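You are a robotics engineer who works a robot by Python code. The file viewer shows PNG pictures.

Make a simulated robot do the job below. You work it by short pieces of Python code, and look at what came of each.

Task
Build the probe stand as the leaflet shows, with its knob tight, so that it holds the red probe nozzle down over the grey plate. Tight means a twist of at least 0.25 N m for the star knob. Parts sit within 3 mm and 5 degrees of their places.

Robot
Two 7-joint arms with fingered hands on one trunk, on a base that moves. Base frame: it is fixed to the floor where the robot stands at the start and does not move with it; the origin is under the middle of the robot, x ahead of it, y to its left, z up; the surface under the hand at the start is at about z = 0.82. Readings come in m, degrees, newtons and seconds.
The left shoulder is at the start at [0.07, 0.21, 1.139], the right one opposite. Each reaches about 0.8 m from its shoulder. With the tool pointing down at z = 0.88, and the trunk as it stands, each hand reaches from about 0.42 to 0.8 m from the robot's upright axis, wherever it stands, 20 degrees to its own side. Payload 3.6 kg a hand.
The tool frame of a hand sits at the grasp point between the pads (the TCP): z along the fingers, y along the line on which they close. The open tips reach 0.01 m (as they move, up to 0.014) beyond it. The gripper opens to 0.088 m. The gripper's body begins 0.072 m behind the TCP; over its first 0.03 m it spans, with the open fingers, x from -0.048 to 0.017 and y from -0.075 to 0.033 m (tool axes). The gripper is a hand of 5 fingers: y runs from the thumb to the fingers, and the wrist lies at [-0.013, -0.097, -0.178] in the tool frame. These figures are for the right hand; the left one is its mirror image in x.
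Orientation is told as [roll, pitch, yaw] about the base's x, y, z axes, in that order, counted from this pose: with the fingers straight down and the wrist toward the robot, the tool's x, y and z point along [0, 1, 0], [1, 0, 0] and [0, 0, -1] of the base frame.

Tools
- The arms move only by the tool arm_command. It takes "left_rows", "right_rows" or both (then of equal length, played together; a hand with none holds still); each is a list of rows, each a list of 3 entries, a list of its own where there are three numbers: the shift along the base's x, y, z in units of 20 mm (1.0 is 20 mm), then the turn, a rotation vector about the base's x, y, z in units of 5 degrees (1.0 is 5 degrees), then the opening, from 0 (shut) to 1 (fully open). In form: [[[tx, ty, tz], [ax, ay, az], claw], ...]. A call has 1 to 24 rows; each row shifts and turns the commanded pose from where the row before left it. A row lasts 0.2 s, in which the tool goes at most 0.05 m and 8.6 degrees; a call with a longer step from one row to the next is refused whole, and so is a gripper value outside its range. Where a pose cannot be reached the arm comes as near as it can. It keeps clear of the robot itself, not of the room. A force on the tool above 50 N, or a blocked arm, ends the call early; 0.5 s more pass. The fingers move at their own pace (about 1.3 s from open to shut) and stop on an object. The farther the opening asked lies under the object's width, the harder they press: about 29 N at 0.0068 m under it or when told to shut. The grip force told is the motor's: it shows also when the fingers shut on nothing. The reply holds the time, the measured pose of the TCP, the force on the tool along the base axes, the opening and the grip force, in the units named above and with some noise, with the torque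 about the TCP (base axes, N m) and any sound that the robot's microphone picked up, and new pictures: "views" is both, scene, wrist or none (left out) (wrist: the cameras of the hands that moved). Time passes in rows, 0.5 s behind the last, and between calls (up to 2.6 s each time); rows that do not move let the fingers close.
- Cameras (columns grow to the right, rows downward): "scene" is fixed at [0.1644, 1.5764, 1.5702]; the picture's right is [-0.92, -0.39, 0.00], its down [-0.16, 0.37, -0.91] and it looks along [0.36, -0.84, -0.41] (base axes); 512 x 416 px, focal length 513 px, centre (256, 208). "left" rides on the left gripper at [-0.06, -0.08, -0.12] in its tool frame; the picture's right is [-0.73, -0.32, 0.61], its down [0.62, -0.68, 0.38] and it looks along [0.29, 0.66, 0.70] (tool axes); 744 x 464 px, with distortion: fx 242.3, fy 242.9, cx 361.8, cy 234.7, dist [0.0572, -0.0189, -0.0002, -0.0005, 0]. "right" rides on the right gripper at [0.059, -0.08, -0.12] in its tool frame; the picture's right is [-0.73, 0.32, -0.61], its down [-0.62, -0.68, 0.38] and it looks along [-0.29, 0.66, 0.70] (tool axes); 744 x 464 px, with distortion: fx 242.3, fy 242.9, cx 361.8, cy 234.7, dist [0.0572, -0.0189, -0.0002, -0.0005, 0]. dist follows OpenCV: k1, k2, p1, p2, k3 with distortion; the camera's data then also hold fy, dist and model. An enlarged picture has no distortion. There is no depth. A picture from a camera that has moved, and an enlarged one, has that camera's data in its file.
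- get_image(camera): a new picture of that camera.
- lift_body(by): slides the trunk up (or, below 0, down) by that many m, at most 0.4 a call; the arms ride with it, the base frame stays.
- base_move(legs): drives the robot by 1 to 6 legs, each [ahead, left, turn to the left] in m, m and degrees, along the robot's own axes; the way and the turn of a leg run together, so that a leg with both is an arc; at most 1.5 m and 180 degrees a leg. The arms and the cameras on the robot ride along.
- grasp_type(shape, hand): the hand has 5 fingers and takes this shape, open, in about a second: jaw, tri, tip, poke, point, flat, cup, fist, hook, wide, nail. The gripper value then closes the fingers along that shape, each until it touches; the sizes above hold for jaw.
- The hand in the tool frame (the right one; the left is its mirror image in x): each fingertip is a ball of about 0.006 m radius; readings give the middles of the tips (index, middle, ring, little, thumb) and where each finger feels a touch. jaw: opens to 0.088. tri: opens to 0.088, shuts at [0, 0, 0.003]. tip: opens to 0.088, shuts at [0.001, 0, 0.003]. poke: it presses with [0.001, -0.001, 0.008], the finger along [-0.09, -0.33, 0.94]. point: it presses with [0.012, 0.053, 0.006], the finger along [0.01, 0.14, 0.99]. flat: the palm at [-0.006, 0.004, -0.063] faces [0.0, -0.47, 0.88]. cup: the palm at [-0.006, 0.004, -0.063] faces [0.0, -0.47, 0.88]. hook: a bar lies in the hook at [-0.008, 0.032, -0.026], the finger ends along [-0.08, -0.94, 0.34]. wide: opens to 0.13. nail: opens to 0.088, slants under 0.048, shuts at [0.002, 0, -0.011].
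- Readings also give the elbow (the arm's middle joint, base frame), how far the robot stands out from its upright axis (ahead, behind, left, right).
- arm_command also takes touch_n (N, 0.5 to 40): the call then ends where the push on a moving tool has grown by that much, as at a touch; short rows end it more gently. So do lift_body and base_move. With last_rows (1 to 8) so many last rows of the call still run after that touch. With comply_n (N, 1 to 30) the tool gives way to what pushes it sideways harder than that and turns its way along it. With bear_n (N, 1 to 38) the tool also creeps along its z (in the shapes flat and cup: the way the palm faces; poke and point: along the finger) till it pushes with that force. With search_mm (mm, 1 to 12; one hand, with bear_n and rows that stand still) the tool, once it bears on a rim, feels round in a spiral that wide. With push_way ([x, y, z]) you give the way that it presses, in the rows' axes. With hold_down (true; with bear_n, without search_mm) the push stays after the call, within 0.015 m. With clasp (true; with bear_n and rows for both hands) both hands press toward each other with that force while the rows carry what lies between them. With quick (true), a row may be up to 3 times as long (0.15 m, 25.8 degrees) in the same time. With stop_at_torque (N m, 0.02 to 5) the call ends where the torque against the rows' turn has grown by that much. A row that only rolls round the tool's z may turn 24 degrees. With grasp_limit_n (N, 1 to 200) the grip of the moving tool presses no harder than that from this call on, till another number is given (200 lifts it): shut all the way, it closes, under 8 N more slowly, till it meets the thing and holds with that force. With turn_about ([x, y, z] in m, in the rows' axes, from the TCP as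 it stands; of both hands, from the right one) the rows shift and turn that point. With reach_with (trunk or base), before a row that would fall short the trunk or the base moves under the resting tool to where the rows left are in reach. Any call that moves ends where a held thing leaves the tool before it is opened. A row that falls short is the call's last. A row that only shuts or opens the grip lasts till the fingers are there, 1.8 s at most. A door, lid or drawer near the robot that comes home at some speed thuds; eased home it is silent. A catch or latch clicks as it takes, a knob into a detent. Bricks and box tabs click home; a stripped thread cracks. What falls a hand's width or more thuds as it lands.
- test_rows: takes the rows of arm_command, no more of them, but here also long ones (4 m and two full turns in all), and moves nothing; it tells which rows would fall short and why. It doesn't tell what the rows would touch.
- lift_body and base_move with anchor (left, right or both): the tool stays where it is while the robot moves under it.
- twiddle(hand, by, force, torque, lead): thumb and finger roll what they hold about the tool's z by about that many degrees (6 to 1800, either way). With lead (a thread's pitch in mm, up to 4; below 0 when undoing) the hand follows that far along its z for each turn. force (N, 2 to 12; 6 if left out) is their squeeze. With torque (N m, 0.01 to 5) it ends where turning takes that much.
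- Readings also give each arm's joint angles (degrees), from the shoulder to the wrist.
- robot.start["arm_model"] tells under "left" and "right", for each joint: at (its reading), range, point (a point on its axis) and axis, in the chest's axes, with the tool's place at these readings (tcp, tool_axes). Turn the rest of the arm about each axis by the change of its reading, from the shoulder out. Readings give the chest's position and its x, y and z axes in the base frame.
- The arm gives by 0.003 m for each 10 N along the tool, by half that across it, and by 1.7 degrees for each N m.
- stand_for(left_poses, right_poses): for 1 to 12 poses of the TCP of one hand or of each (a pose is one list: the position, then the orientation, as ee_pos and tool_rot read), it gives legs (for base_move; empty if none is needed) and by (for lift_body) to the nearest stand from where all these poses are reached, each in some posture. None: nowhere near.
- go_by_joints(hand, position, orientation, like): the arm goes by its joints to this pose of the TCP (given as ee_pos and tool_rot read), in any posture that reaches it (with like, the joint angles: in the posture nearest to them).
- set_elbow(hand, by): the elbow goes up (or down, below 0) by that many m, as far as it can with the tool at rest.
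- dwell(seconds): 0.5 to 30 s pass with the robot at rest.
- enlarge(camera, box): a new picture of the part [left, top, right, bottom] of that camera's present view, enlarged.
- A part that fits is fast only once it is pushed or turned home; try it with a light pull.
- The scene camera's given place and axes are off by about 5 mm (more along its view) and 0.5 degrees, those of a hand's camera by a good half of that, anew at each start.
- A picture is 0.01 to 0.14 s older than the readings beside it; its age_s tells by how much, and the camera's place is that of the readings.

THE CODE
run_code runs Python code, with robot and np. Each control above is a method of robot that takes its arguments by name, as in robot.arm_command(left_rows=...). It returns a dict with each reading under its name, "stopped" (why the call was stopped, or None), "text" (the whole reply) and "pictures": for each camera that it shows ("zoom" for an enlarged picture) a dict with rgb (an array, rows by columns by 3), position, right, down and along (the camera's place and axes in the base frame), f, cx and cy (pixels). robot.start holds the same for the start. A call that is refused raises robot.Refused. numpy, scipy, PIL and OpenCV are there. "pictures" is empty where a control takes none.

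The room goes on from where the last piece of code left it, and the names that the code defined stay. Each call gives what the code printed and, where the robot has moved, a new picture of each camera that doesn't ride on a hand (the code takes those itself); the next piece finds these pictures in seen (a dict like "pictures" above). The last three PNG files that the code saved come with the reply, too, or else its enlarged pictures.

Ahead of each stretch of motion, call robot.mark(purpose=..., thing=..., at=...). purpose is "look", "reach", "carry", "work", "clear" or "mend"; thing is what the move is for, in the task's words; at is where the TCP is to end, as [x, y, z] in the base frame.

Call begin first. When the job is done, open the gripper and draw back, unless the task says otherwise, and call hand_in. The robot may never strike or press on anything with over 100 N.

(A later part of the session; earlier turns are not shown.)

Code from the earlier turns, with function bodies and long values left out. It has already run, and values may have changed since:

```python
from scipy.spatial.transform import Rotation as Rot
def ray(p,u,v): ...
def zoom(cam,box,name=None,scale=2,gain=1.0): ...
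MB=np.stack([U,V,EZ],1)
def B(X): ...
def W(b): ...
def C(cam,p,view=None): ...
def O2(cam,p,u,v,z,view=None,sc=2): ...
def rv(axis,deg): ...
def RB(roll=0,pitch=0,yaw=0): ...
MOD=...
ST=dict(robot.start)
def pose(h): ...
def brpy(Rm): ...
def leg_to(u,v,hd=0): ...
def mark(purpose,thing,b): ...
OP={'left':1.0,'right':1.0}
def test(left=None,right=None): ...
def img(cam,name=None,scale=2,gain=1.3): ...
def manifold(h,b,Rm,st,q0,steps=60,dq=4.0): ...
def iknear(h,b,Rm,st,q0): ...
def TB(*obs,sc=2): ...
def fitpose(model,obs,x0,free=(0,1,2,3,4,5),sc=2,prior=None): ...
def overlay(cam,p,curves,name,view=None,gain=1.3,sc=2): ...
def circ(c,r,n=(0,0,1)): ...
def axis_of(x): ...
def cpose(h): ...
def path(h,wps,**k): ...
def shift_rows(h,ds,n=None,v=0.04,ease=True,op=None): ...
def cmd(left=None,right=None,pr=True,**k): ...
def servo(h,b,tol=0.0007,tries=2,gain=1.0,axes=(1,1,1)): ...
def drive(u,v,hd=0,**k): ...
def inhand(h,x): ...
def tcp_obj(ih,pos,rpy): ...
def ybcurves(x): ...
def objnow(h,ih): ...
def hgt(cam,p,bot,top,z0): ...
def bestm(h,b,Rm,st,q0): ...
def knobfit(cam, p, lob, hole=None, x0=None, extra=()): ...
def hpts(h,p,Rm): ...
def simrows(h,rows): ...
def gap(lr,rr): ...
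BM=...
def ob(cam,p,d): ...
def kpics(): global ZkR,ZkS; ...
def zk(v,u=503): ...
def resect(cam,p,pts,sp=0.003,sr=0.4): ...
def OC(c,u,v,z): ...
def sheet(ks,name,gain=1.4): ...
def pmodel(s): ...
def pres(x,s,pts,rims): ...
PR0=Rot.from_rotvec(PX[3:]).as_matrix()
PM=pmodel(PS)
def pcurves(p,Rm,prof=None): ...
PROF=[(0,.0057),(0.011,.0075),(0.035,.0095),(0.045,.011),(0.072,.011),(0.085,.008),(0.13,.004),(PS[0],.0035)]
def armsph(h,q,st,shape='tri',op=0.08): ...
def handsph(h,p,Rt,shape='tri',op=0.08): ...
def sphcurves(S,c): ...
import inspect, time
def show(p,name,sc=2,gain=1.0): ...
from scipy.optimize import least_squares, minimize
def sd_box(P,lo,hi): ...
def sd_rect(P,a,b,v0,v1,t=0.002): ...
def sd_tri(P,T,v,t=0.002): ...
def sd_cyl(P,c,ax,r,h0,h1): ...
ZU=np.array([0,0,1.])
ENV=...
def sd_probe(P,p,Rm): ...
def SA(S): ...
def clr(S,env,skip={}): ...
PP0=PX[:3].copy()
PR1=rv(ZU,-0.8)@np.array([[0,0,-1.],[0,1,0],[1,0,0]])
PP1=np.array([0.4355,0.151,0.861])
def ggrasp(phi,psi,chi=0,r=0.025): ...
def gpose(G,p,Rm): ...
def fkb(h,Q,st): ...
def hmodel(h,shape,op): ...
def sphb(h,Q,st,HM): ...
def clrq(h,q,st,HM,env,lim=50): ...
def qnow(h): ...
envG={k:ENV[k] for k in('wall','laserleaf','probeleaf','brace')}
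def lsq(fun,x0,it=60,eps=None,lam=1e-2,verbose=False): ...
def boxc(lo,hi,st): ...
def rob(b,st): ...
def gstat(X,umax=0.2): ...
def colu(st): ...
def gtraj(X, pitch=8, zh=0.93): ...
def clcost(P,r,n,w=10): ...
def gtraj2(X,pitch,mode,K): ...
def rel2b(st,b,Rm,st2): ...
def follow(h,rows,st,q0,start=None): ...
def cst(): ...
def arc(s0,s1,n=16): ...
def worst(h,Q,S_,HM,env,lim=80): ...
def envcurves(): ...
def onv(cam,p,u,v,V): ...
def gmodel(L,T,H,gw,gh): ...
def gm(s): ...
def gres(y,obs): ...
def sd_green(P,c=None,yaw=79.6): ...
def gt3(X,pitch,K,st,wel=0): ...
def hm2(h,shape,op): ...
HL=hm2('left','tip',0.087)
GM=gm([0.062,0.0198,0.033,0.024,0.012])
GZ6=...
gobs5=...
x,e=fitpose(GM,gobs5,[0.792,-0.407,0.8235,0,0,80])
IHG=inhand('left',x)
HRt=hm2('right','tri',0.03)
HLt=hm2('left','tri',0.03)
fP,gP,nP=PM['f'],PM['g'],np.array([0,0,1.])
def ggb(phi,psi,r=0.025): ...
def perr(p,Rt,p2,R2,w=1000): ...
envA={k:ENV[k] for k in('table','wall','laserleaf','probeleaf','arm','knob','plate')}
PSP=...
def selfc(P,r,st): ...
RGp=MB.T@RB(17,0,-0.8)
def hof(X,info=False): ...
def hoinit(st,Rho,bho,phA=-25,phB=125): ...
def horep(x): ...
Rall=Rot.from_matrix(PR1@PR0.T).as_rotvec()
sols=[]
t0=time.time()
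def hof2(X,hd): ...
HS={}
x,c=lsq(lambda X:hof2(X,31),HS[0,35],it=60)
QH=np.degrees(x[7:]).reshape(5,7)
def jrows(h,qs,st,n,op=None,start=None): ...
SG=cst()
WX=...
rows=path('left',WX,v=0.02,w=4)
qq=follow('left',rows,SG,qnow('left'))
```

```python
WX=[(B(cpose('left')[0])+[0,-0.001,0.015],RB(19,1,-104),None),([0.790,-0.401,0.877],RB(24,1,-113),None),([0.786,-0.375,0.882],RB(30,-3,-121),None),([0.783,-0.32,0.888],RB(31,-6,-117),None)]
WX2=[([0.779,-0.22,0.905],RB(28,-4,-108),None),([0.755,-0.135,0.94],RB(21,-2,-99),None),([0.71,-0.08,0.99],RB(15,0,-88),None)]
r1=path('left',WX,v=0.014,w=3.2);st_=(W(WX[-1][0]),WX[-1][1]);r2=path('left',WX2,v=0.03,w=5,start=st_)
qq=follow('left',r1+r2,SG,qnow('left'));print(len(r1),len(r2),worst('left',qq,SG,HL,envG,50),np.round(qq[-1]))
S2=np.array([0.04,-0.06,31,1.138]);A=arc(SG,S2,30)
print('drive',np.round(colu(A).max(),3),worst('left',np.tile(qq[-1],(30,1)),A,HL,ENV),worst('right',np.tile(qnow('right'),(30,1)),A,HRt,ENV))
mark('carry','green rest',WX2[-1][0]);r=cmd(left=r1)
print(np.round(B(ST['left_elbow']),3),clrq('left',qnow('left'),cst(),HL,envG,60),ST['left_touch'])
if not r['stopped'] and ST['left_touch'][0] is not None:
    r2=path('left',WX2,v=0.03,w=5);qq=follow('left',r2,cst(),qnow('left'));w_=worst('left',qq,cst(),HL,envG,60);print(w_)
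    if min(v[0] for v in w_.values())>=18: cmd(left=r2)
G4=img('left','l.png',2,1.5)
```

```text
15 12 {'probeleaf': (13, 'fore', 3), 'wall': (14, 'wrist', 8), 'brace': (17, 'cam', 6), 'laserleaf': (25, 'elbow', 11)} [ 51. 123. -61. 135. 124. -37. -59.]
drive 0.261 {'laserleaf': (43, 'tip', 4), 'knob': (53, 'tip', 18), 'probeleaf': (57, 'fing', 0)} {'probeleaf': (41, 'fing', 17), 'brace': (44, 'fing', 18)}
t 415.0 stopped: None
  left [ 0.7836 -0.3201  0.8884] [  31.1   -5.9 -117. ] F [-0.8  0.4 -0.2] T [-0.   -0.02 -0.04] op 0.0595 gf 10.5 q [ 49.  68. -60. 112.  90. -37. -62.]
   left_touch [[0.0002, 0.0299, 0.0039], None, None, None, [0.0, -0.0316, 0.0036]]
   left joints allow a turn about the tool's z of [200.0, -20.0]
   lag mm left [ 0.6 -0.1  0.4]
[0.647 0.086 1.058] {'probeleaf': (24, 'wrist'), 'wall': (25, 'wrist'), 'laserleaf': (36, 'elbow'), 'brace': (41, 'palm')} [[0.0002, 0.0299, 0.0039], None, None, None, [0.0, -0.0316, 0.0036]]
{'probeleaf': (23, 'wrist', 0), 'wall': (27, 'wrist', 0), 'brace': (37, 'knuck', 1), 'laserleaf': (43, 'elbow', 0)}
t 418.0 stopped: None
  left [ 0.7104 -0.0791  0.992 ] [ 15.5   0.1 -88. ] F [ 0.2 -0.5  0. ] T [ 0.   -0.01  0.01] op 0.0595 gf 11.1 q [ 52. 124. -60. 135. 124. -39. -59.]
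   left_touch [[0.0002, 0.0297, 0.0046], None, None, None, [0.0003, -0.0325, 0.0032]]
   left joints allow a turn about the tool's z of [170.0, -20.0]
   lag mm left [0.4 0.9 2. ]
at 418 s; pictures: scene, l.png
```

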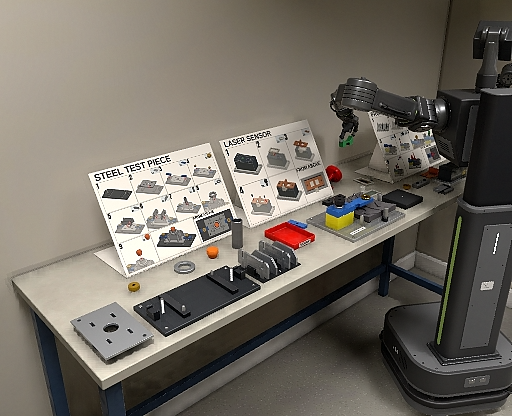

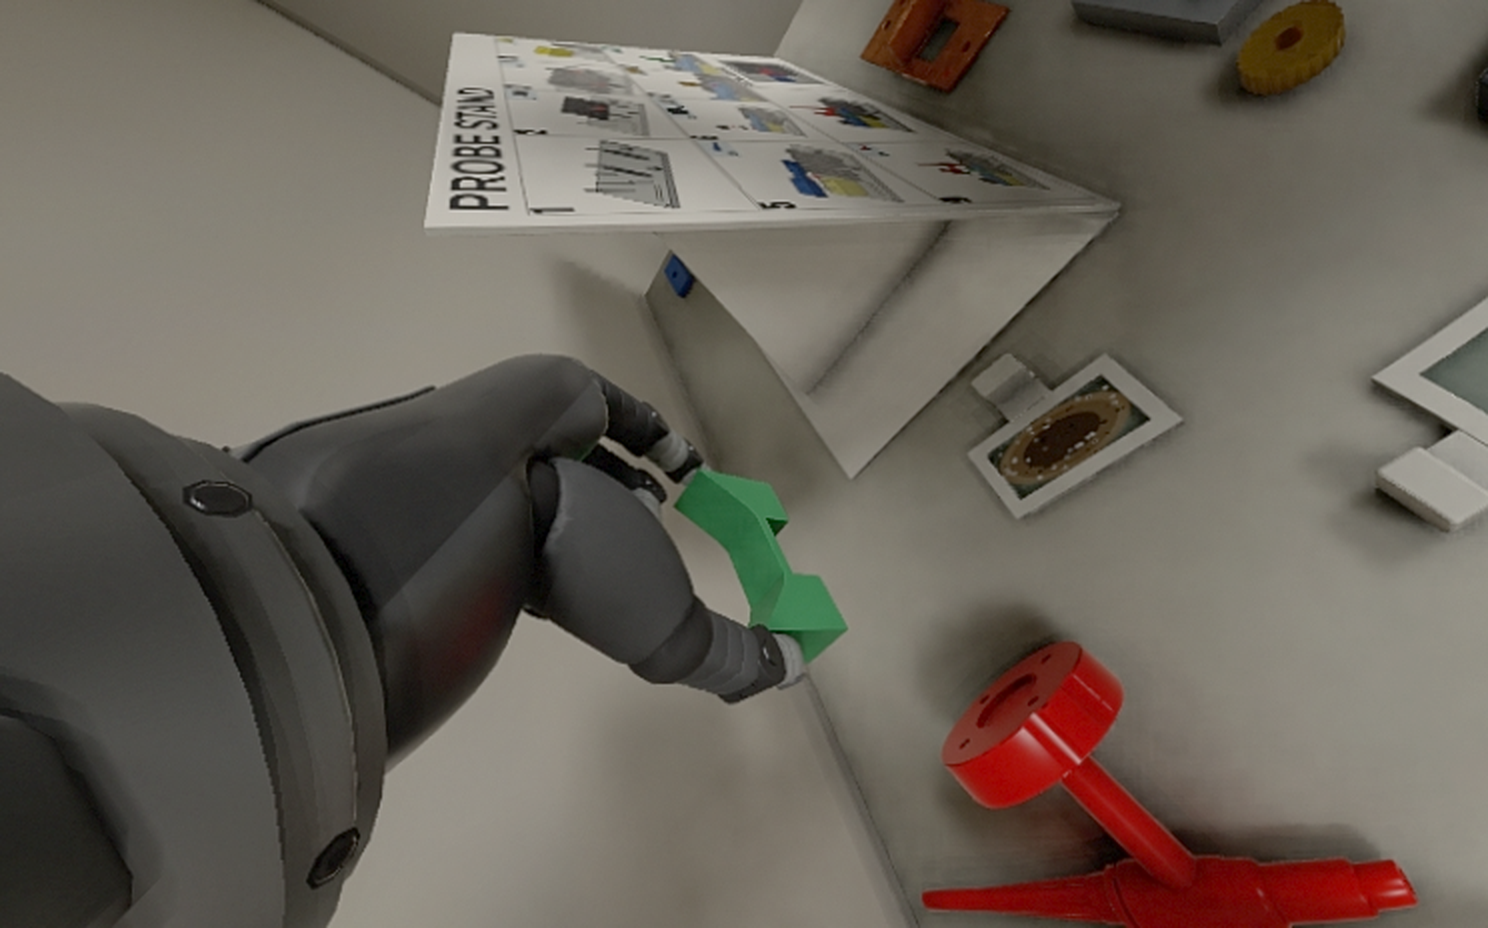

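```python
PZ1=zoom('left',[440,295,735,464],'b.png',gain=1.3)
overlay('left',PZ1,pcurves(PP0,PR0,PROF),'a.png',gain=1.3)
A=arc(cst(),S2,30);wl_=worst('left',np.tile(qnow('left'),(30,1)),A,HL,ENV);wr_=worst('right',np.tile(qnow('right'),(30,1)),A,HRt,ENV);print(wl_,wr_,leg_to(*S2[:3]))
if min(v[0] for v in list(wl_.values())+list(wr_.values()))>=35:
    bl,_=rel2b(cst(),B(pose('left')[0]),pose('left')[1],S2);mark('carry','green rest',bl)
    r=drive(*S2[:3]);print(np.round(cst(),3),ST['left_touch'])
    GR2=img('right','r.png',2,1.3)
```

```text
{'laserleaf': (44, 'tip', 4), 'knob': (55, 'tip', 18), 'probeleaf': (58, 'fing', 0)} {'probeleaf': (41, 'fing', 17), 'brace': (43, 'fing', 18)} [-0.20296605453143152, 0.16748153427468923, 63.45]
t 421.4 stopped: None
  left [0.127  0.4335 0.991 ] [ 15.4   0.1 -24.2] F [ 0.5 -0.6  0. ] T [ 0.01 -0.03  0.02] op 0.0595 gf 11.4 q [ 52. 124. -60. 134. 124. -39. -59.]
  right [ 0.5354 -0.0463  1.0398] [ 0.  -0.2 49.8] F [ 0.4  0.1 -0.2] T [-0.01  0.02 -0.02] op 0.0455 gf 0.0 q [102.  79. -85. 134.  81. -71.  39.]
   left_touch [[0.0002, 0.0308, 0.0041], None, None, None, [0.0005, -0.0315, 0.0043]]
[ 0.041 -0.059 31.25   1.139]
[ 0.044 -0.057 31.136  1.139] [[0.0002, 0.0308, 0.0041], None, None, None, [0.0005, -0.0315, 0.0043]]
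at 421 s; pictures: scene, b.png, a.png, r.png
```

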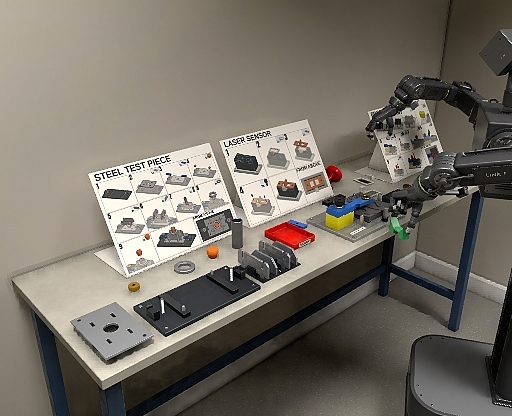

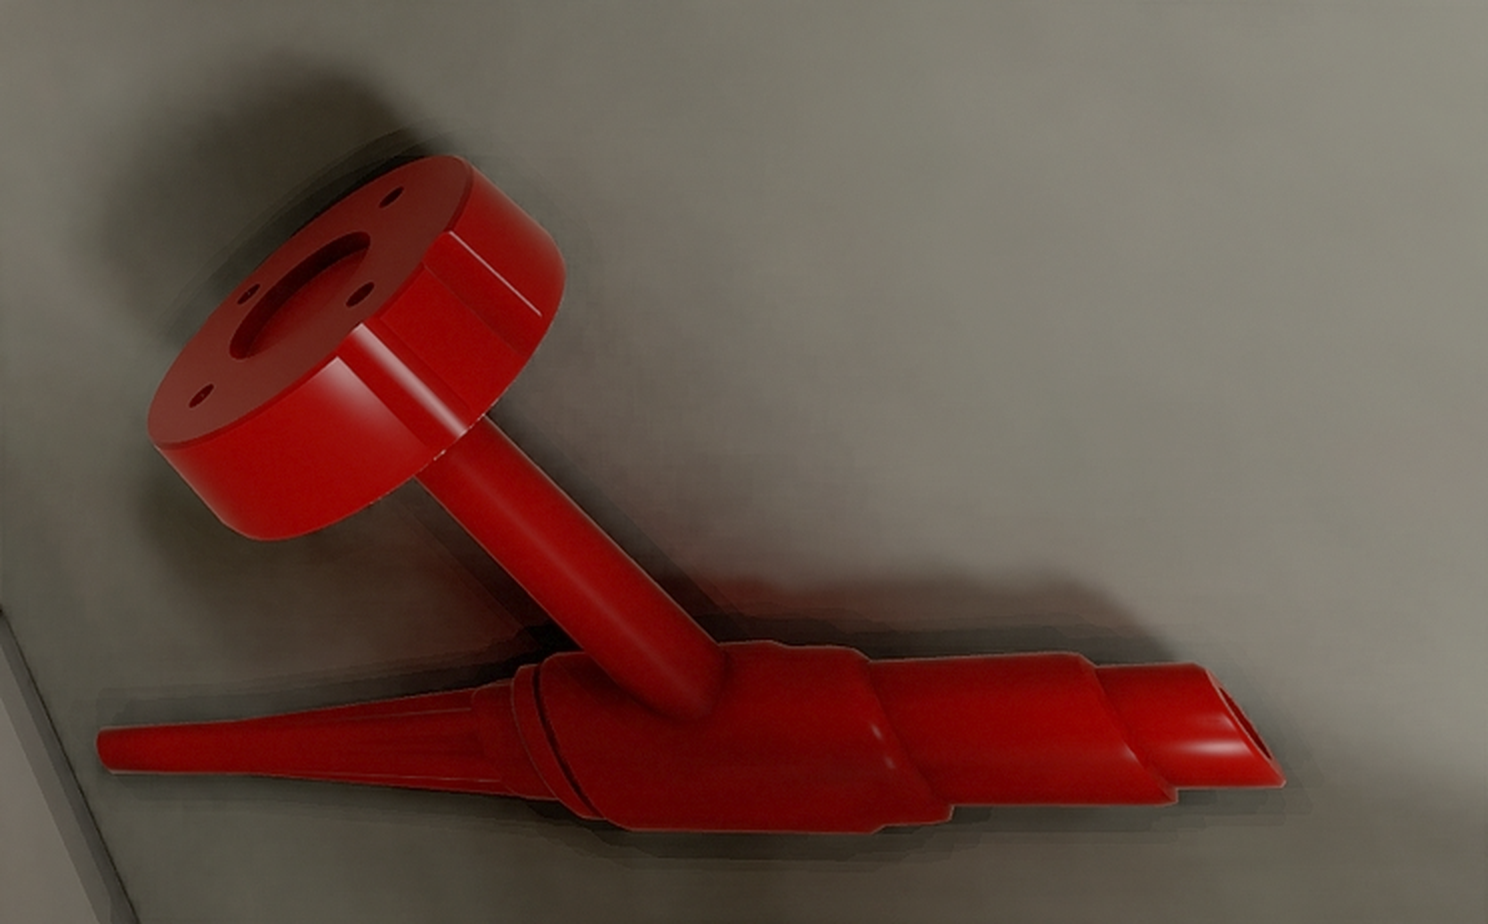

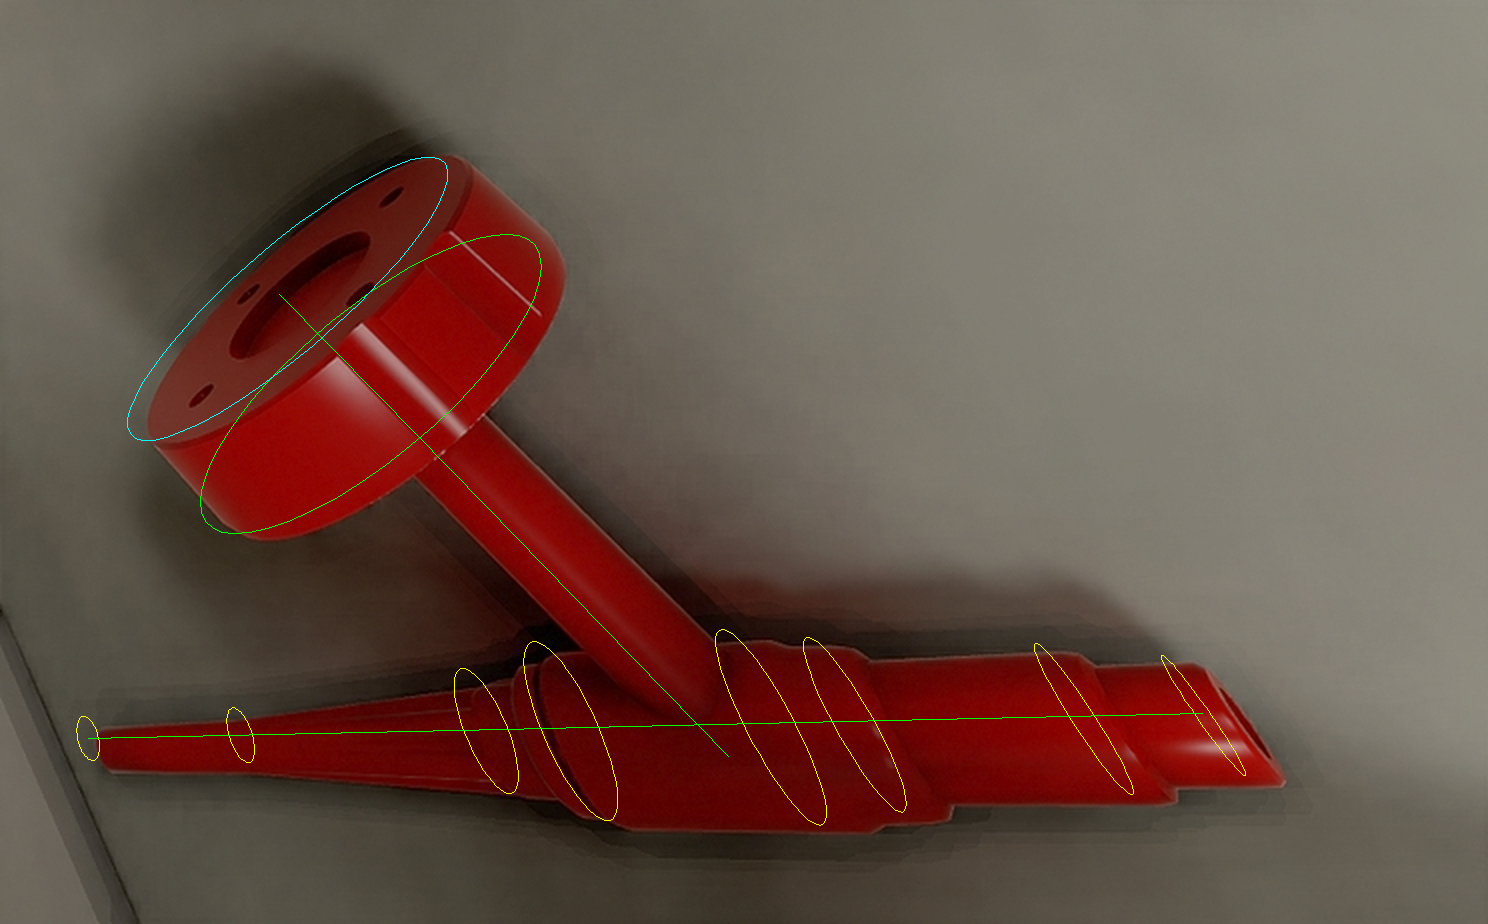

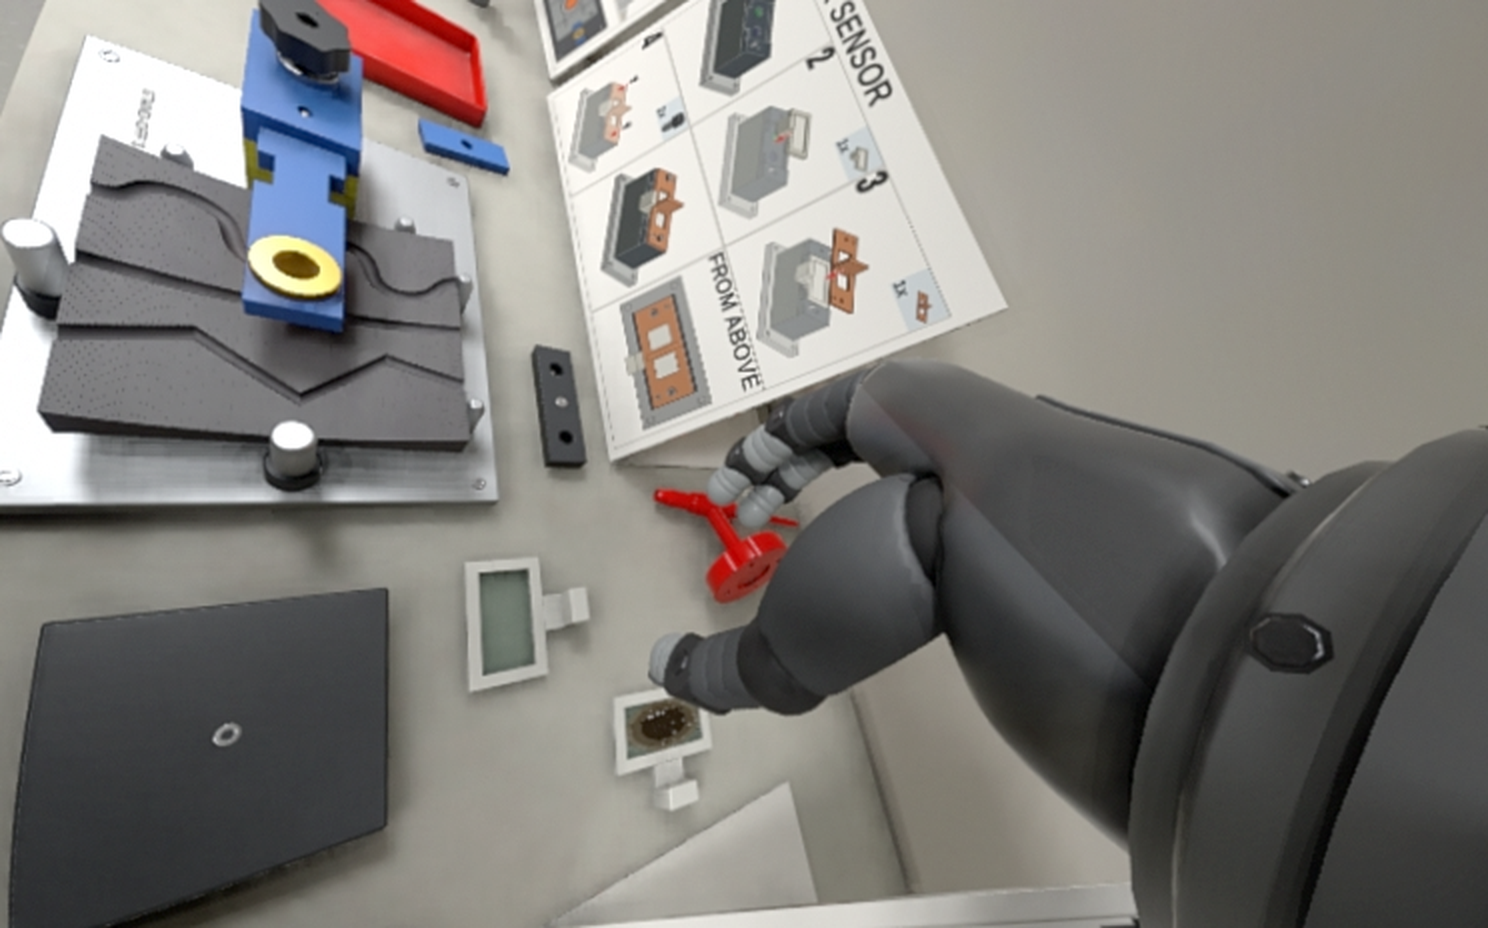

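```python
print({k:np.round(v,4).tolist() for k,v in BM.items()})
GZ7=zoom('left',[310,200,490,390],'b.png',gain=1.3)
RZ1=zoom('right',[90,40,220,180],'c.png',gain=1.0)
S2=cst()
bh,Rh=tcp_obj(IHG,[0.436,0.215,0.8895+0.012],[0,0,179.2]);print(np.round(bh,4),np.round(brpy(Rh),1))
rows=path('left',[([0.33,0.28,0.975],RB(16,0,-8),None),(bh+[-0.01,0,0.025],Rh,None),(bh,Rh,None)]);qq=follow('left',rows,S2,qnow('left'));print(len(rows),np.round(qq[::3]),np.round(qq[-1]),np.round(fkb('left',qq[-1],S2)[2][0,3],2),worst('left',qq,S2,HL,ENV))
t=test(left=rows)
```

```text
{'NL': [-0.032, 0.025, 0.0194], 'NR': [-0.032, -0.025, 0.0194], 'FR': [0.048, -0.025, 0.0194], 'FL': [0.048, 0.025, 0.0194], 'big': [0.0, 0.0, 0.0194], 'sm': [0.0343, 0.0, 0.0194], 'NLb': [-0.032, 0.025, 0.0], 'NRb': [-0.032, -0.025, 0.0], 'FRb': [0.048, -0.025, 0.0], 'FLb': [0.048, 0.025, 0.0], 'tFL': [0.161, 0.018, 0.0115], 'tFR': [0.161, -0.018, 0.0115], 'tFRb': [0.161, -0.018, 0.0], 'tFLb': [0.161, 0.018, 0.0], 'bore': [0.1405, 0.0, 0.0115], 'nLo': [0.0875, 0.018, 0.0115], 'nRo': [0.0875, -0.018, 0.0115], 'nRob': [0.0875, -0.018, 0.0], 'nLob': [0.0875, 0.018, 0.0], 'nRi': [0.0875, -0.011, 0.0115], 'nLi': [0.0875, 0.011, 0.0115], 'nRn': [0.0655, -0.018, 0.0115], 'nLn': [0.0655, 0.018, 0.0115], 'nRni': [0.0655, -0.011, 0.0115], 'nLni': [0.0655, 0.011, 0.0115]}
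[0.4367 0.2126 0.9283] [17.2  0.2 -0.5]
short 0.006840531488105499
short 0.011595610614249031
short 0.005510850898895169
short 0.03615778148157037
short 0.06277970452300943
short 0.07615352349763095
13 [[ 48. 122. -56. 137. 119. -35. -50.]
 [ 18. 107. -19. 145.  78. -41.   8.]
 [-37. 127.  34. 144.  56. -45.  55.]
 [-61. 148.  60. 130.  56. -61.  70.]
 [-67. 148.  63. 121.  52. -66.  74.]] [-67. 148.  63. 121.  52. -66.  74.] [0.14 0.41 1.23] {'knob': (39, 'tip', 12), 'arm': (57, 'tip', 12)}
test: left hand would fall short: row 4, 5, 6, 7 (row 4: joint 4 at its end (1 is at the shoulder); short by 0.032 m and 2.0 degrees; another posture of the arm reaches the last pose; with reach_with the robot looks for a place from which the rows are in reach)
left fingertips at the last pose, as now bent (base frame): [[0.516, 0.001, 0.925], [0.48, 0.008, 0.978], [0.483, 0.019, 0.988], [0.487, 0.027, 0.996], [0.454, 0.03, 0.926]]
at 421 s; pictures: scene, b.png, c.png
```

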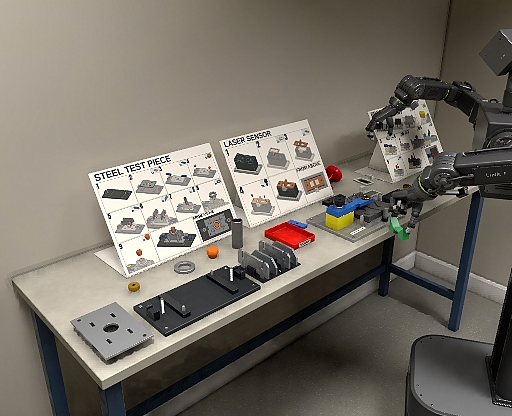

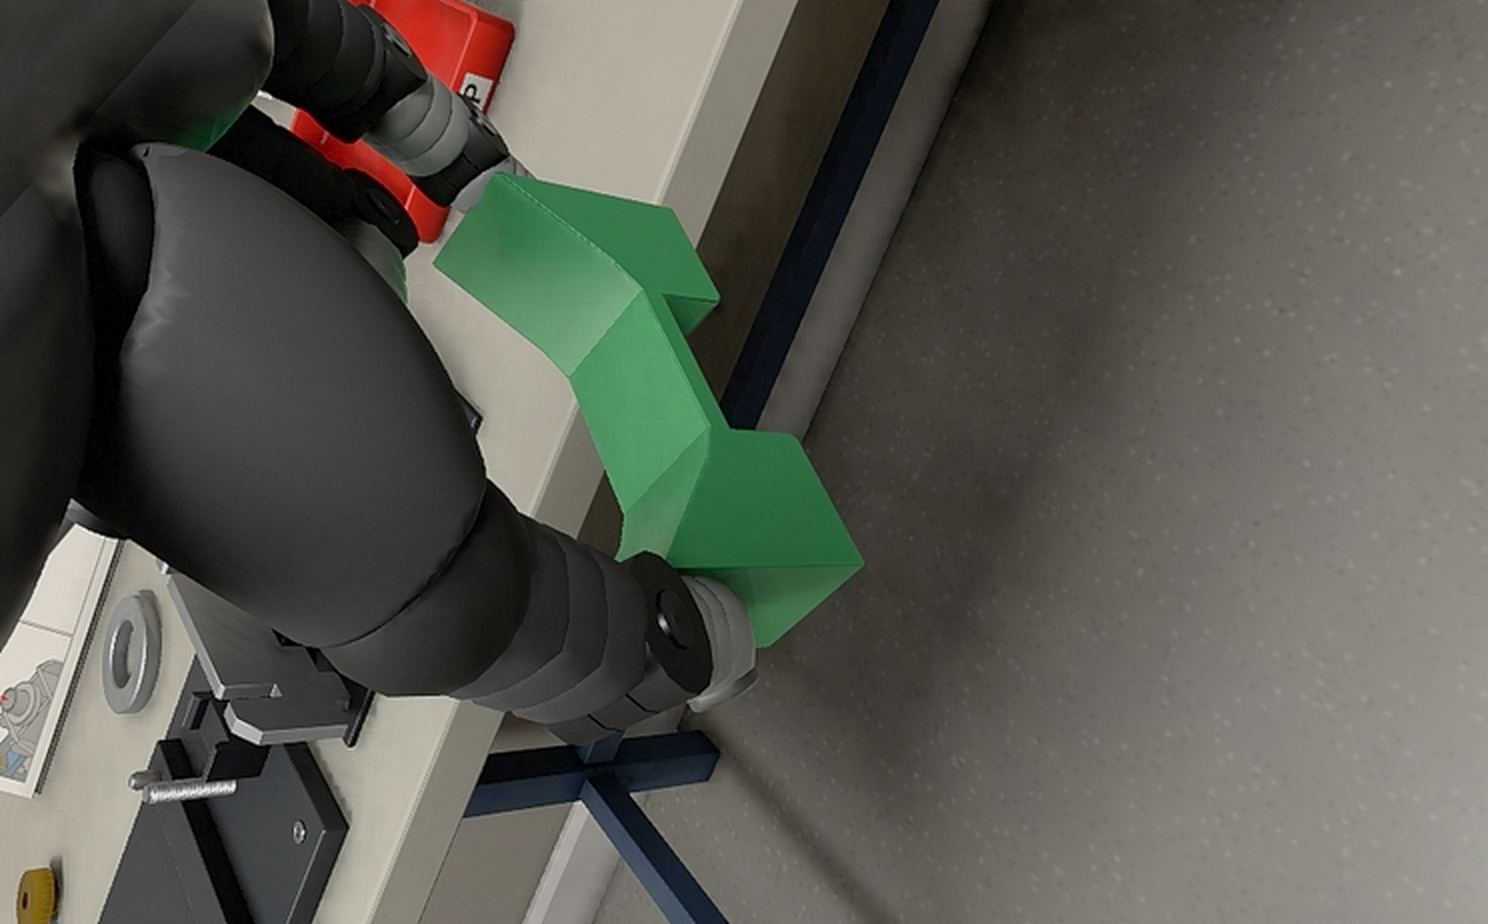

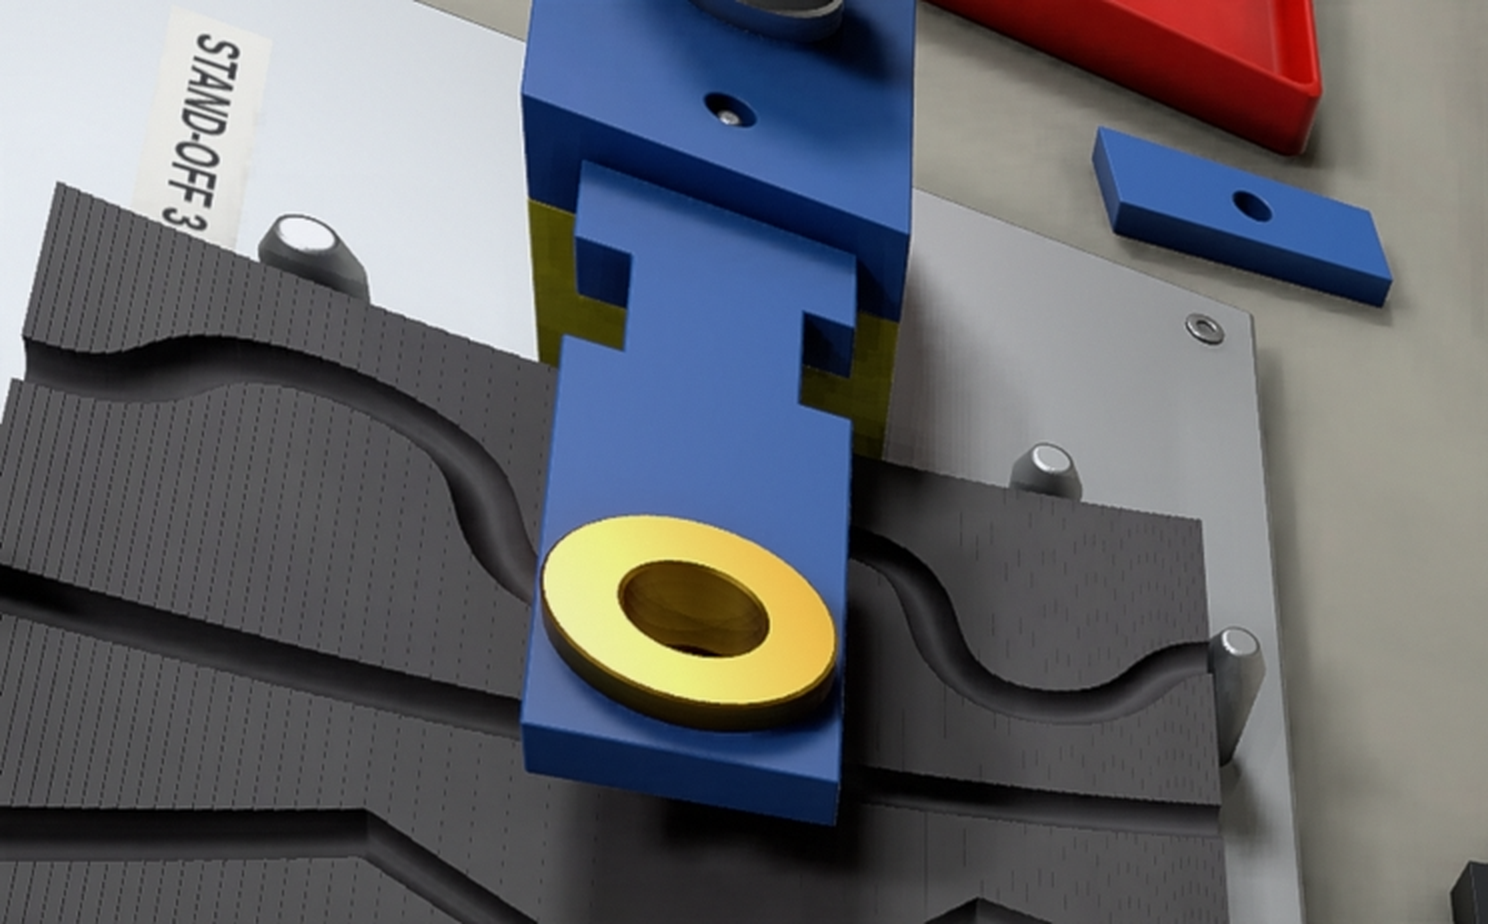

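```python
oA=ob('right',RZ1,dict(nRn=(576,234),nRni=(632,254),nRi=(624,350),nRo=(561,335),nLni=(804,312),nLn=(855,328),nLi=(800,404),nLo=(851,419),tFR=(521,722),tFL=(839,782),FR=(522,94),FL=(911,235),tFLb=(835,824),tFRb=(527,770)))
xa,e=fitpose(BM,oA,[0.437,0.291,0.878,0,0,-90.8],free=(0,1,2,5));print(np.round(xa,4),e)
for k in('nRn','nRni','nRi','nRo','nLni','nLn','nLi','nLo'):
    o=[t for t in oA if t[2]==k][0];print(k,np.round(O2('right',RZ1,o[3],o[4],xa[2]+0.0115),4))
go=ob('left',GZ7,dict(nb=(863,564),nl=(793,435),fl=(720,299),fb=(673,209),ft=(498,172),ftw=(434,264),ng=(731,429),fg=(665,294),nbw=(768,646)))
x,e=fitpose(GM,go,objnow('left',IHG));print(np.round(x,4),np.round(objnow('left',IHG),4),e.max());IHG=inhand('left',x)
bh,Rh=tcp_obj(IHG,[0.436,0.215,0.8895+0.012],[0,0,179.2])
for wps in ([([0.27,0.45,0.985],RB(16,0,-22),None),([0.39,0.37,0.98],RB(17,0,-15),None),([0.435,0.26,0.975],RB(17,0,-5),None),(bh+[0,0,0.012],Rh,None)],
            [([0.29,0.42,0.98],RB(16,0,-28),None),([0.40,0.31,0.975],RB(17,0,-22),None),([0.43,0.235,0.962],RB(17,0,-10),None),(bh+[0,0,0.008],Rh,None)]):
    rows=path('left',wps);qq=follow('left',rows,S2,qnow('left'));print(len(rows),np.round(qq[::3]),np.round(qq[-1]),np.round(fkb('left',qq[-1],S2)[2][0,3],2),worst('left',qq,S2,HL,ENV))
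p,Rt=bh,Rh
print([(round(m[0]),np.round(m[1]).astype(int).tolist(),round(m[2][2],2)) for m in manifold('left',bh,Rh,S2,QH[4],steps=50,dq=6)[::5]])
```

```text
[  0.4372   0.2921   0.8788   0.       0.     -90.5575] [0.3 0.1 0.6 0.2 0.3 0.2 0.4 0.5 0.3 0.4 0.3 0.1 0.1 0.3]
nRn [0.4189 0.2269 0.8903]
nRni [0.4256 0.2265 0.8903]
nRi [0.4255 0.2056 0.8903]
nRo [0.4182 0.2048 0.8903]
nLni [0.4475 0.226  0.8903]
nLn [0.4545 0.2262 0.8903]
nLi [0.4474 0.2051 0.8903]
nLo [0.4542 0.2052 0.8903]
[  0.1264   0.4346   0.9665   2.1826  -0.3846 155.2579] [  0.127    0.4351   0.9641   1.8461   0.1289 155.4954] 0.8
15 [[ 48. 119. -56. 133. 120. -38. -53.]
 [ 33.  92. -29. 124.  94. -52. -26.]
 [ 46.  61. -33. 119.  69. -75. -10.]
 [ 61.  47. -52. 121.  54. -82.  12.]
 [ 85.  35. -84. 120.  50. -82.  45.]] [ 89.  29. -94. 121.  46. -82.  59.] [0.17 0.41 1.13] {'knob': (41, 'tip', 10), 'arm': (44, 'tip', 14), 'plate': (59, 'tip', 14), 'pins': (77, 'tip', 14)}
15 [[ 48. 119. -56. 133. 120. -38. -54.]
 [ 34.  91. -31. 125.  95. -53. -29.]
 [ 45.  64. -34. 123.  74. -72. -15.]
 [ 55.  45. -47. 123.  57. -82.   3.]
 [ 81.  34. -83. 122.  47. -82.  44.]] [ 88.  29. -94. 121.  45. -82.  59.] [0.17 0.41 1.13] {'knob': (37, 'tip', 10), 'arm': (41, 'tip', 14), 'plate': (55, 'tip', 14), 'pins': (74, 'tip', 14)}
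[(-6, [78, 29, -86, 120, 40, -87, 53], np.float64(1.08)), (5, [95, 28, -104, 120, 47, -76, 65], np.float64(1.16)), (20, [115, 20, -124, 120, 52, -61, 78], np.float64(1.25)), (9, [128, 9, -138, 120, 54, -46, 92], np.float64(1.31)), (-2, [138, -5, -149, 120, 50, -33, 109], np.float64(1.35))]
at 421 s; pictures: none, as the robot has not moved
```

```python
NC=np.array([0.4365,0.2157,0.8903]);bh,Rh=tcp_obj(IHG,NC+[0,0,0.035],[0,0,179.4]);print(np.round(bh,4),np.round(brpy(Rh),1))
qh,e=iknear('left',bh,Rh,S2,[114,21,-123,120,52,-62,78]);print(np.round(qh),e)
Q=np.linspace(qnow('left'),qh,13);p,Rt,pp,aa=fkb('left',Q,S2)
for i in range(13): print(np.round(p[i],3),np.round(brpy(MB@Rt[i])),np.round(pp[i,3],2))
rows=jrows('left',[qnow('left'),qh],S2,18);qq=follow('left',rows,S2,qnow('left'));print(np.round(qq[::3]),np.round(qq[-1]))
```

```text
[0.4373 0.214  0.9497] [17.6 -0.3 -0.1]
[ 117.   21. -121.  121.   56.  -61.   75.] 1.3473943217701408e-06
[0.125 0.434 0.993] [ 16.  -0. -24.] [-0.24  0.33  1.24]
[0.152 0.418 0.974] [  9.  -3. -22.] [-0.23  0.36  1.21]
[0.182 0.399 0.958] [  2.  -5. -20.] [-0.21  0.39  1.17]
[0.213 0.376 0.947] [ -3.  -5. -19.] [-0.18  0.42  1.15]
[0.244 0.352 0.939] [ -7.  -4. -19.] [-0.14  0.44  1.13]
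[0.273 0.328 0.934] [ -9.  -1. -18.] [-0.1   0.45  1.13]
[0.301 0.303 0.931] [-10.   2. -17.] [-0.05  0.46  1.13]
[0.326 0.28  0.93 ] [ -9.   4. -16.] [-0.01  0.47  1.14]
[0.35 0.26 0.93] [ -6.   7. -14.] [0.04 0.46 1.15]
[0.372 0.243 0.932] [ -1.   8. -11.] [0.08 0.45 1.17]
[0.393 0.229 0.935] [ 5.  8. -7.] [0.12 0.43 1.2 ]
[0.415 0.22  0.94 ] [11.  5. -3.] [0.15 0.41 1.23]
[0.437 0.214 0.95 ] [18. -0. -0.] [0.18 0.37 1.26]
[[ 50. 120. -60. 134. 124. -37. -54.]
 [ 38. 104. -50. 131. 115. -37. -33.]
 [ 37.  81. -41. 129.  95. -54.  -6.]
 [ 47.  60. -46. 127.  79. -71.  13.]
 [ 59.  45. -58. 124.  65. -82.  28.]
 [ 79.  36. -81. 122.  55. -82.  46.]] [ 91.  29. -94. 121.  48. -82.  59.]
at 421 s; pictures: none, as the robot has not moved
```

```python
bh,Rh=tcp_obj(IHG,NC+[0,0,0.012],[0,0,179.4])
wps=[([0.29,0.42,0.985],RB(16,0,-27),None),([0.40,0.31,0.98],RB(17,0,-19),None),([0.432,0.228,0.96],RB(17.5,0,-5),None),(bh,Rh,None)]
rows=path('left',wps);t=test(left=rows);qq=follow('left',rows,S2,qnow('left'))
P_=[]
p,Rm=cpose('left');p=p.copy()
for row in rows:
    p=p+0.02*np.array(row[0]);Rm=Rot.from_rotvec(np.radians(5*np.array(row[1]))).as_matrix()@Rm;c=np.array([B(p+Rm@(IHG[0]+IHG[1]@np.array(v))) for v in GM.values()]);P_.append(min(ENV[k](c).min() for k in('knob','arm','plate')))
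print(np.round(np.array(P_)*1000),np.round(bh,4))
if 'every row' in t['text']:
    mark('carry','green rest',bh);cmd(left=rows);print(np.round(B(ST['left_elbow']),3))
    GZ8=zoom('left',[290,170,530,400],'b.png',gain=1.2);RZ2=zoom('right',[90,20,220,160],'c.png',gain=1.1)
```

```text
test: every row is in reach
left fingertips at the last pose, as now bent (base frame): [[0.518, 0.002, 0.924], [0.481, 0.009, 0.976], [0.484, 0.02, 0.986], [0.487, 0.027, 0.994], [0.455, 0.031, 0.924]]
[210. 181. 156. 134. 117. 103.  84.  53.  30.  27.  21.  31.  22.   6.] [0.4373 0.214  0.9267]
t 424.7 stopped: None
  left [0.438  0.2123 0.9253] [17.9 -0.4 -0.1] F [ 0.   0.2 -0.8] T [ 0.01  0.04 -0.04] op 0.0592 gf 10.9 q [ 91.  29. -98. 121.  45. -80.  62.]
   left_touch [[-0.0007, 0.0298, 0.0039], None, None, None, [-0.0004, -0.0321, 0.0035]]
   left joints allow a turn about the tool's z of [140.0, -80.0]
   lag mm left [ 0.7 -1.7 -1.4]
[0.173 0.408 1.137]
at 425 s; pictures: scene, b.png, c.png
```

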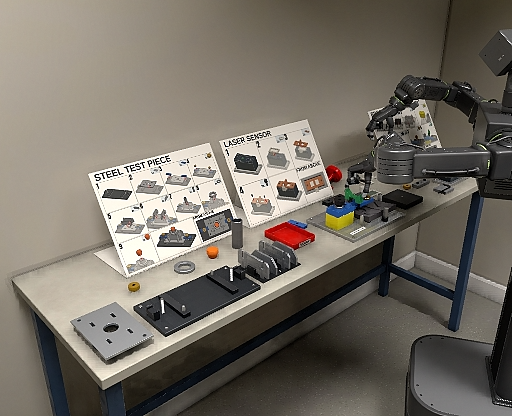

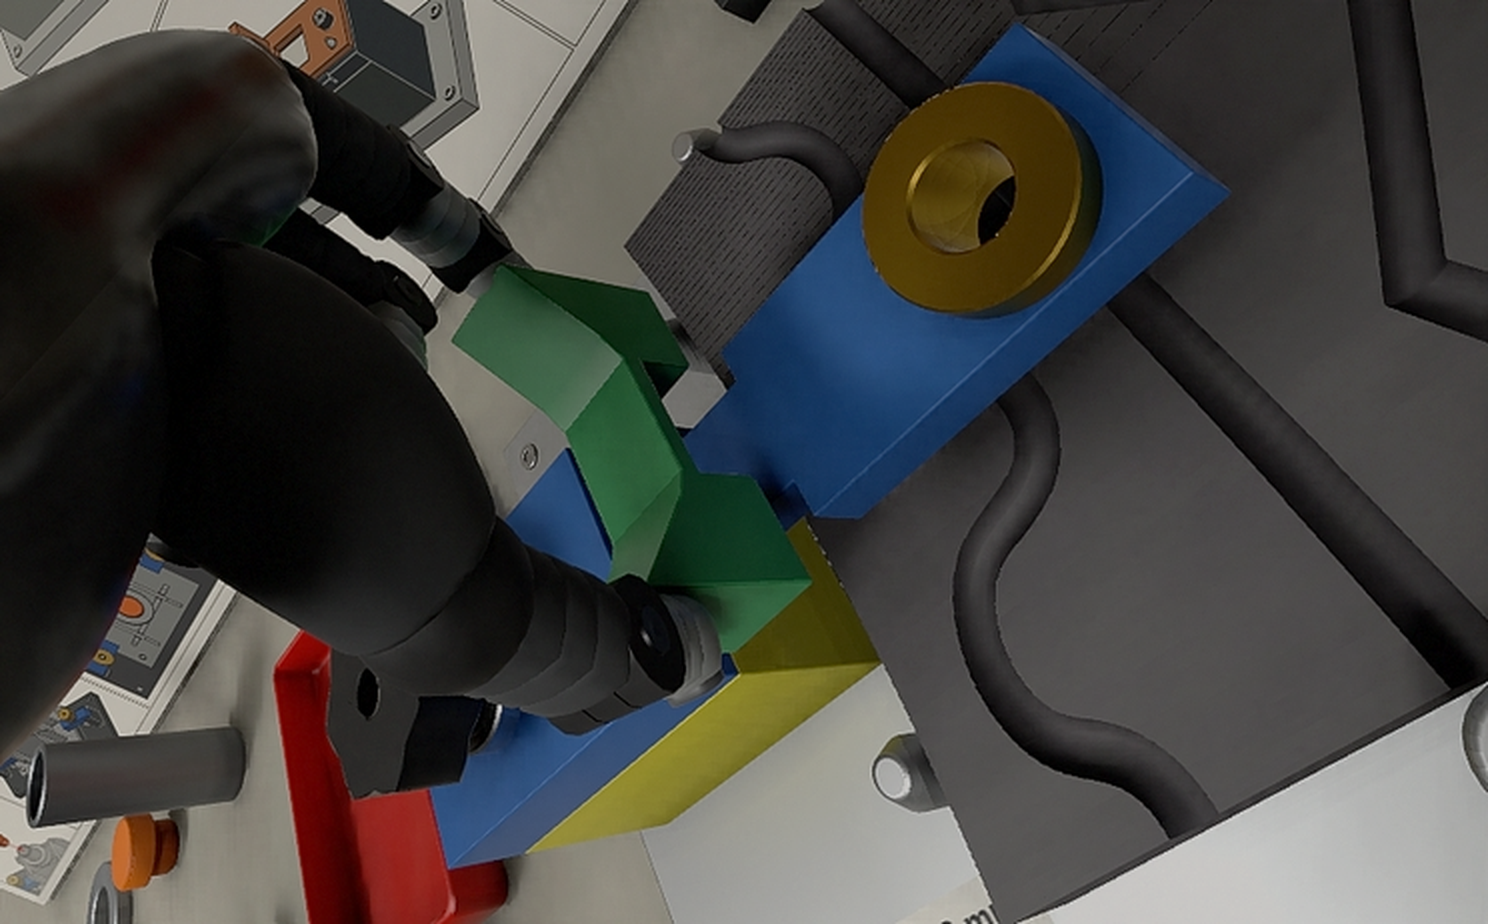

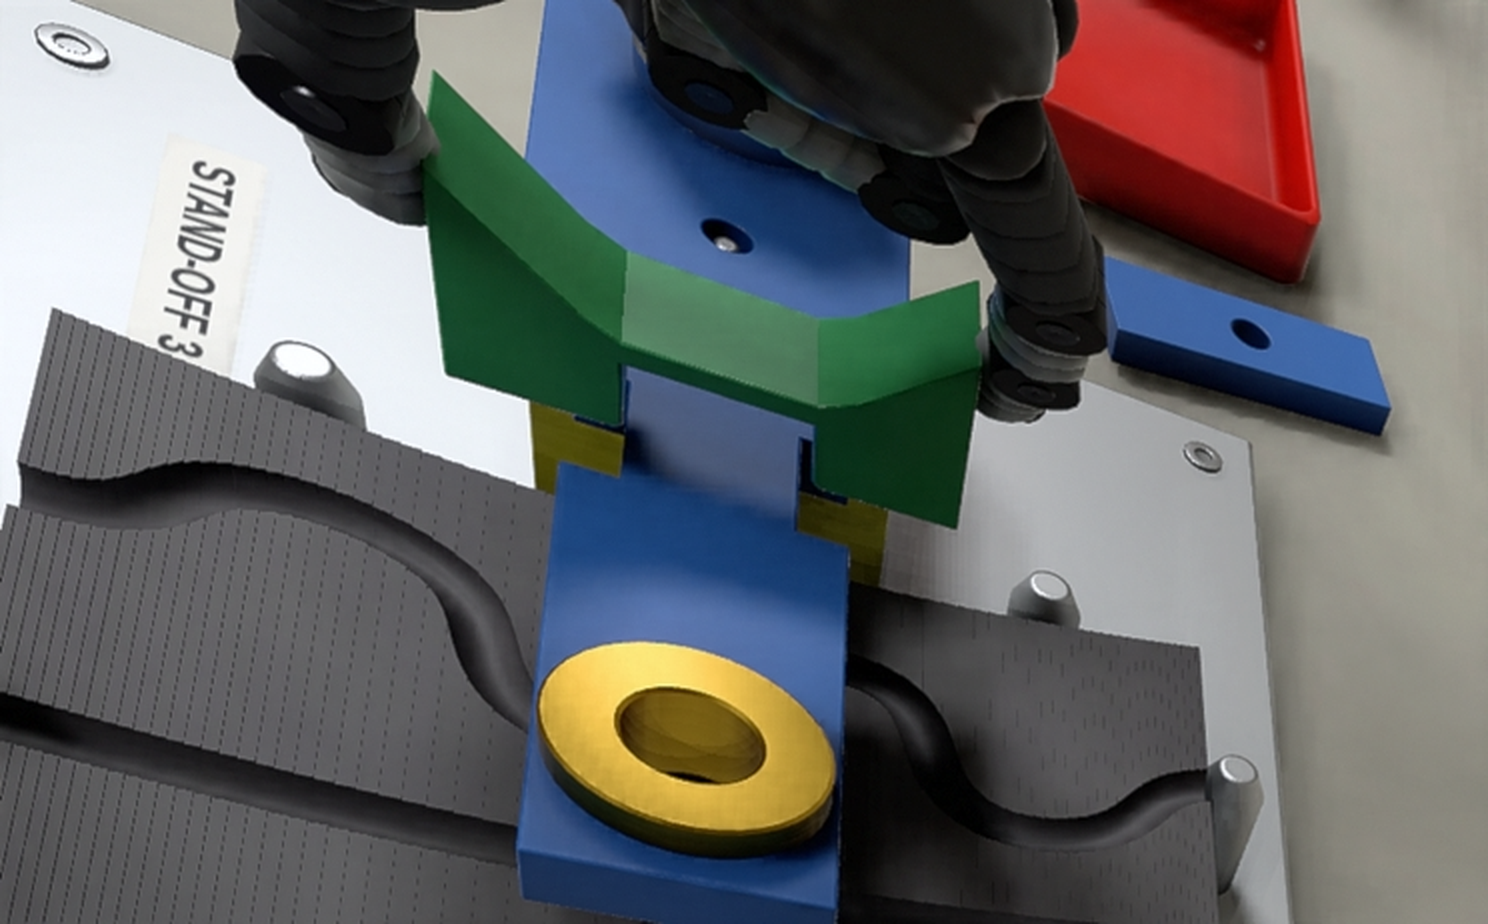

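```python
def jointfit(views,MA,xA,MO,x0,rotw=3.0):
    """views: list of (cam,p,armobs,objobs); each camera may shift and turn a little"""
    RA=Rot.from_euler('xyz',xA[3:],degrees=True).as_matrix()
    def res(y):
        Ro=Rot.from_euler('xyz',y[3:6],degrees=True).as_matrix();o=[]
        for i,(cam,p,oa,oo) in enumerate(views):
            c=C(cam,p);t=y[6+6*i:9+6*i];rr=y[9+6*i:12+6*i];Rc=Rot.from_rotvec(np.radians(rr)).as_matrix()
            for M,R_,pp,ob_ in((MA,RA,xA[:3],oa),(MO,Ro,y[:3],oo)):
                for k,(u,v) in ob_.items():
                    oo_,d=ray(c,u/2,v/2);o+=list(np.cross(Rc@B(d),pp+R_@np.array(M[k])-(B(oo_)+t))*1000/0.2)
            o+=list(t/0.003)+list(rr*rotw)
        return np.array(o)
    s=least_squares(res,np.r_[x0,np.zeros(6*len(views))],x_scale=np.r_[[.001]*3,[1]*3,([.001]*3+[1]*3)*len(views)])
    cov=np.linalg.inv(s.jac.T@s.jac);return s.x[:6],np.round(s.x[6:].reshape(-1,6)*[1000,1000,1000,1,1,1],2),np.round(np.abs(s.fun).max()*0.2,2),np.round(np.sqrt(np.diag(cov))[:6]*[1000,1000,1000,1,1,1],2)
VL=('left',GZ8,dict(tFR=(1193,172),tFRb=(1230,191),tFL=(1017,24),nRo=(812,514),nRob=(860,517),nRi=(797,481),nLo=(722,353),nLi=(735,380),FL=(568,447),NR=(448,868)),dict(nb=(811,580),nl=(751,477),fl=(687,364),fb=(649,292),ft=(500,265),ftw=(452,341),ng=(698,473),fg=(642,361),nbw=(733,653)))
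VR=('right',RZ2,dict(nRo=(558,461),nRi=(620,476),nLi=(795,530),nLo=(848,546),tFR=(516,849),tFL=(835,908),tFRb=(523,897),nLni=(800,438)),dict(nb=(445,372),nl=(621,426),ng=(620,362),fg=(814,425),fl=(813,483),fb=(957,529),nt=(426,164),ntw=(434,69),ftw=(979,280),ft=(981,366)))
for vs in([VL,VR],[VL],[VR]):
    x,cs_,e,sd=jointfit(vs,BM,xa,GM,objnow('left',IHG));print(np.round(x,4),cs_.tolist(),e,sd)
print('expected',np.round(objnow('left',IHG),4),'neck',xa[:3]+rv(ZU,xa[5])@[0.0765,0,0.0115])
```

```text
[  0.4374   0.2152   0.9003   1.5404   0.0897 180.3949] [[0.67, 2.97, -1.24, 0.04, -0.49, 0.03], [0.16, 1.87, 2.88, -0.45, 0.11, -0.14]] 0.67 [0.13 0.17 0.19 0.31 0.28 0.25]
[  0.4377   0.2154   0.8999   1.0233   0.5356 180.4091] [[0.64, 2.64, -1.8, 0.18, -0.6, 0.09]] 0.64 [0.34 0.33 0.42 0.46 0.47 0.34]
[  0.4373   0.2174   0.8981   1.6762  -0.0693 180.4807] [[0.26, 2.07, 1.02, -0.28, 0.15, -0.15]] 0.55 [0.16 0.89 0.88 0.51 0.4  0.43]
expected [  0.4373   0.2141   0.9009  -0.3216   0.0942 179.4708] neck [0.4365 0.2156 0.8903]
at 425 s; pictures: none, as the robot has not moved
```

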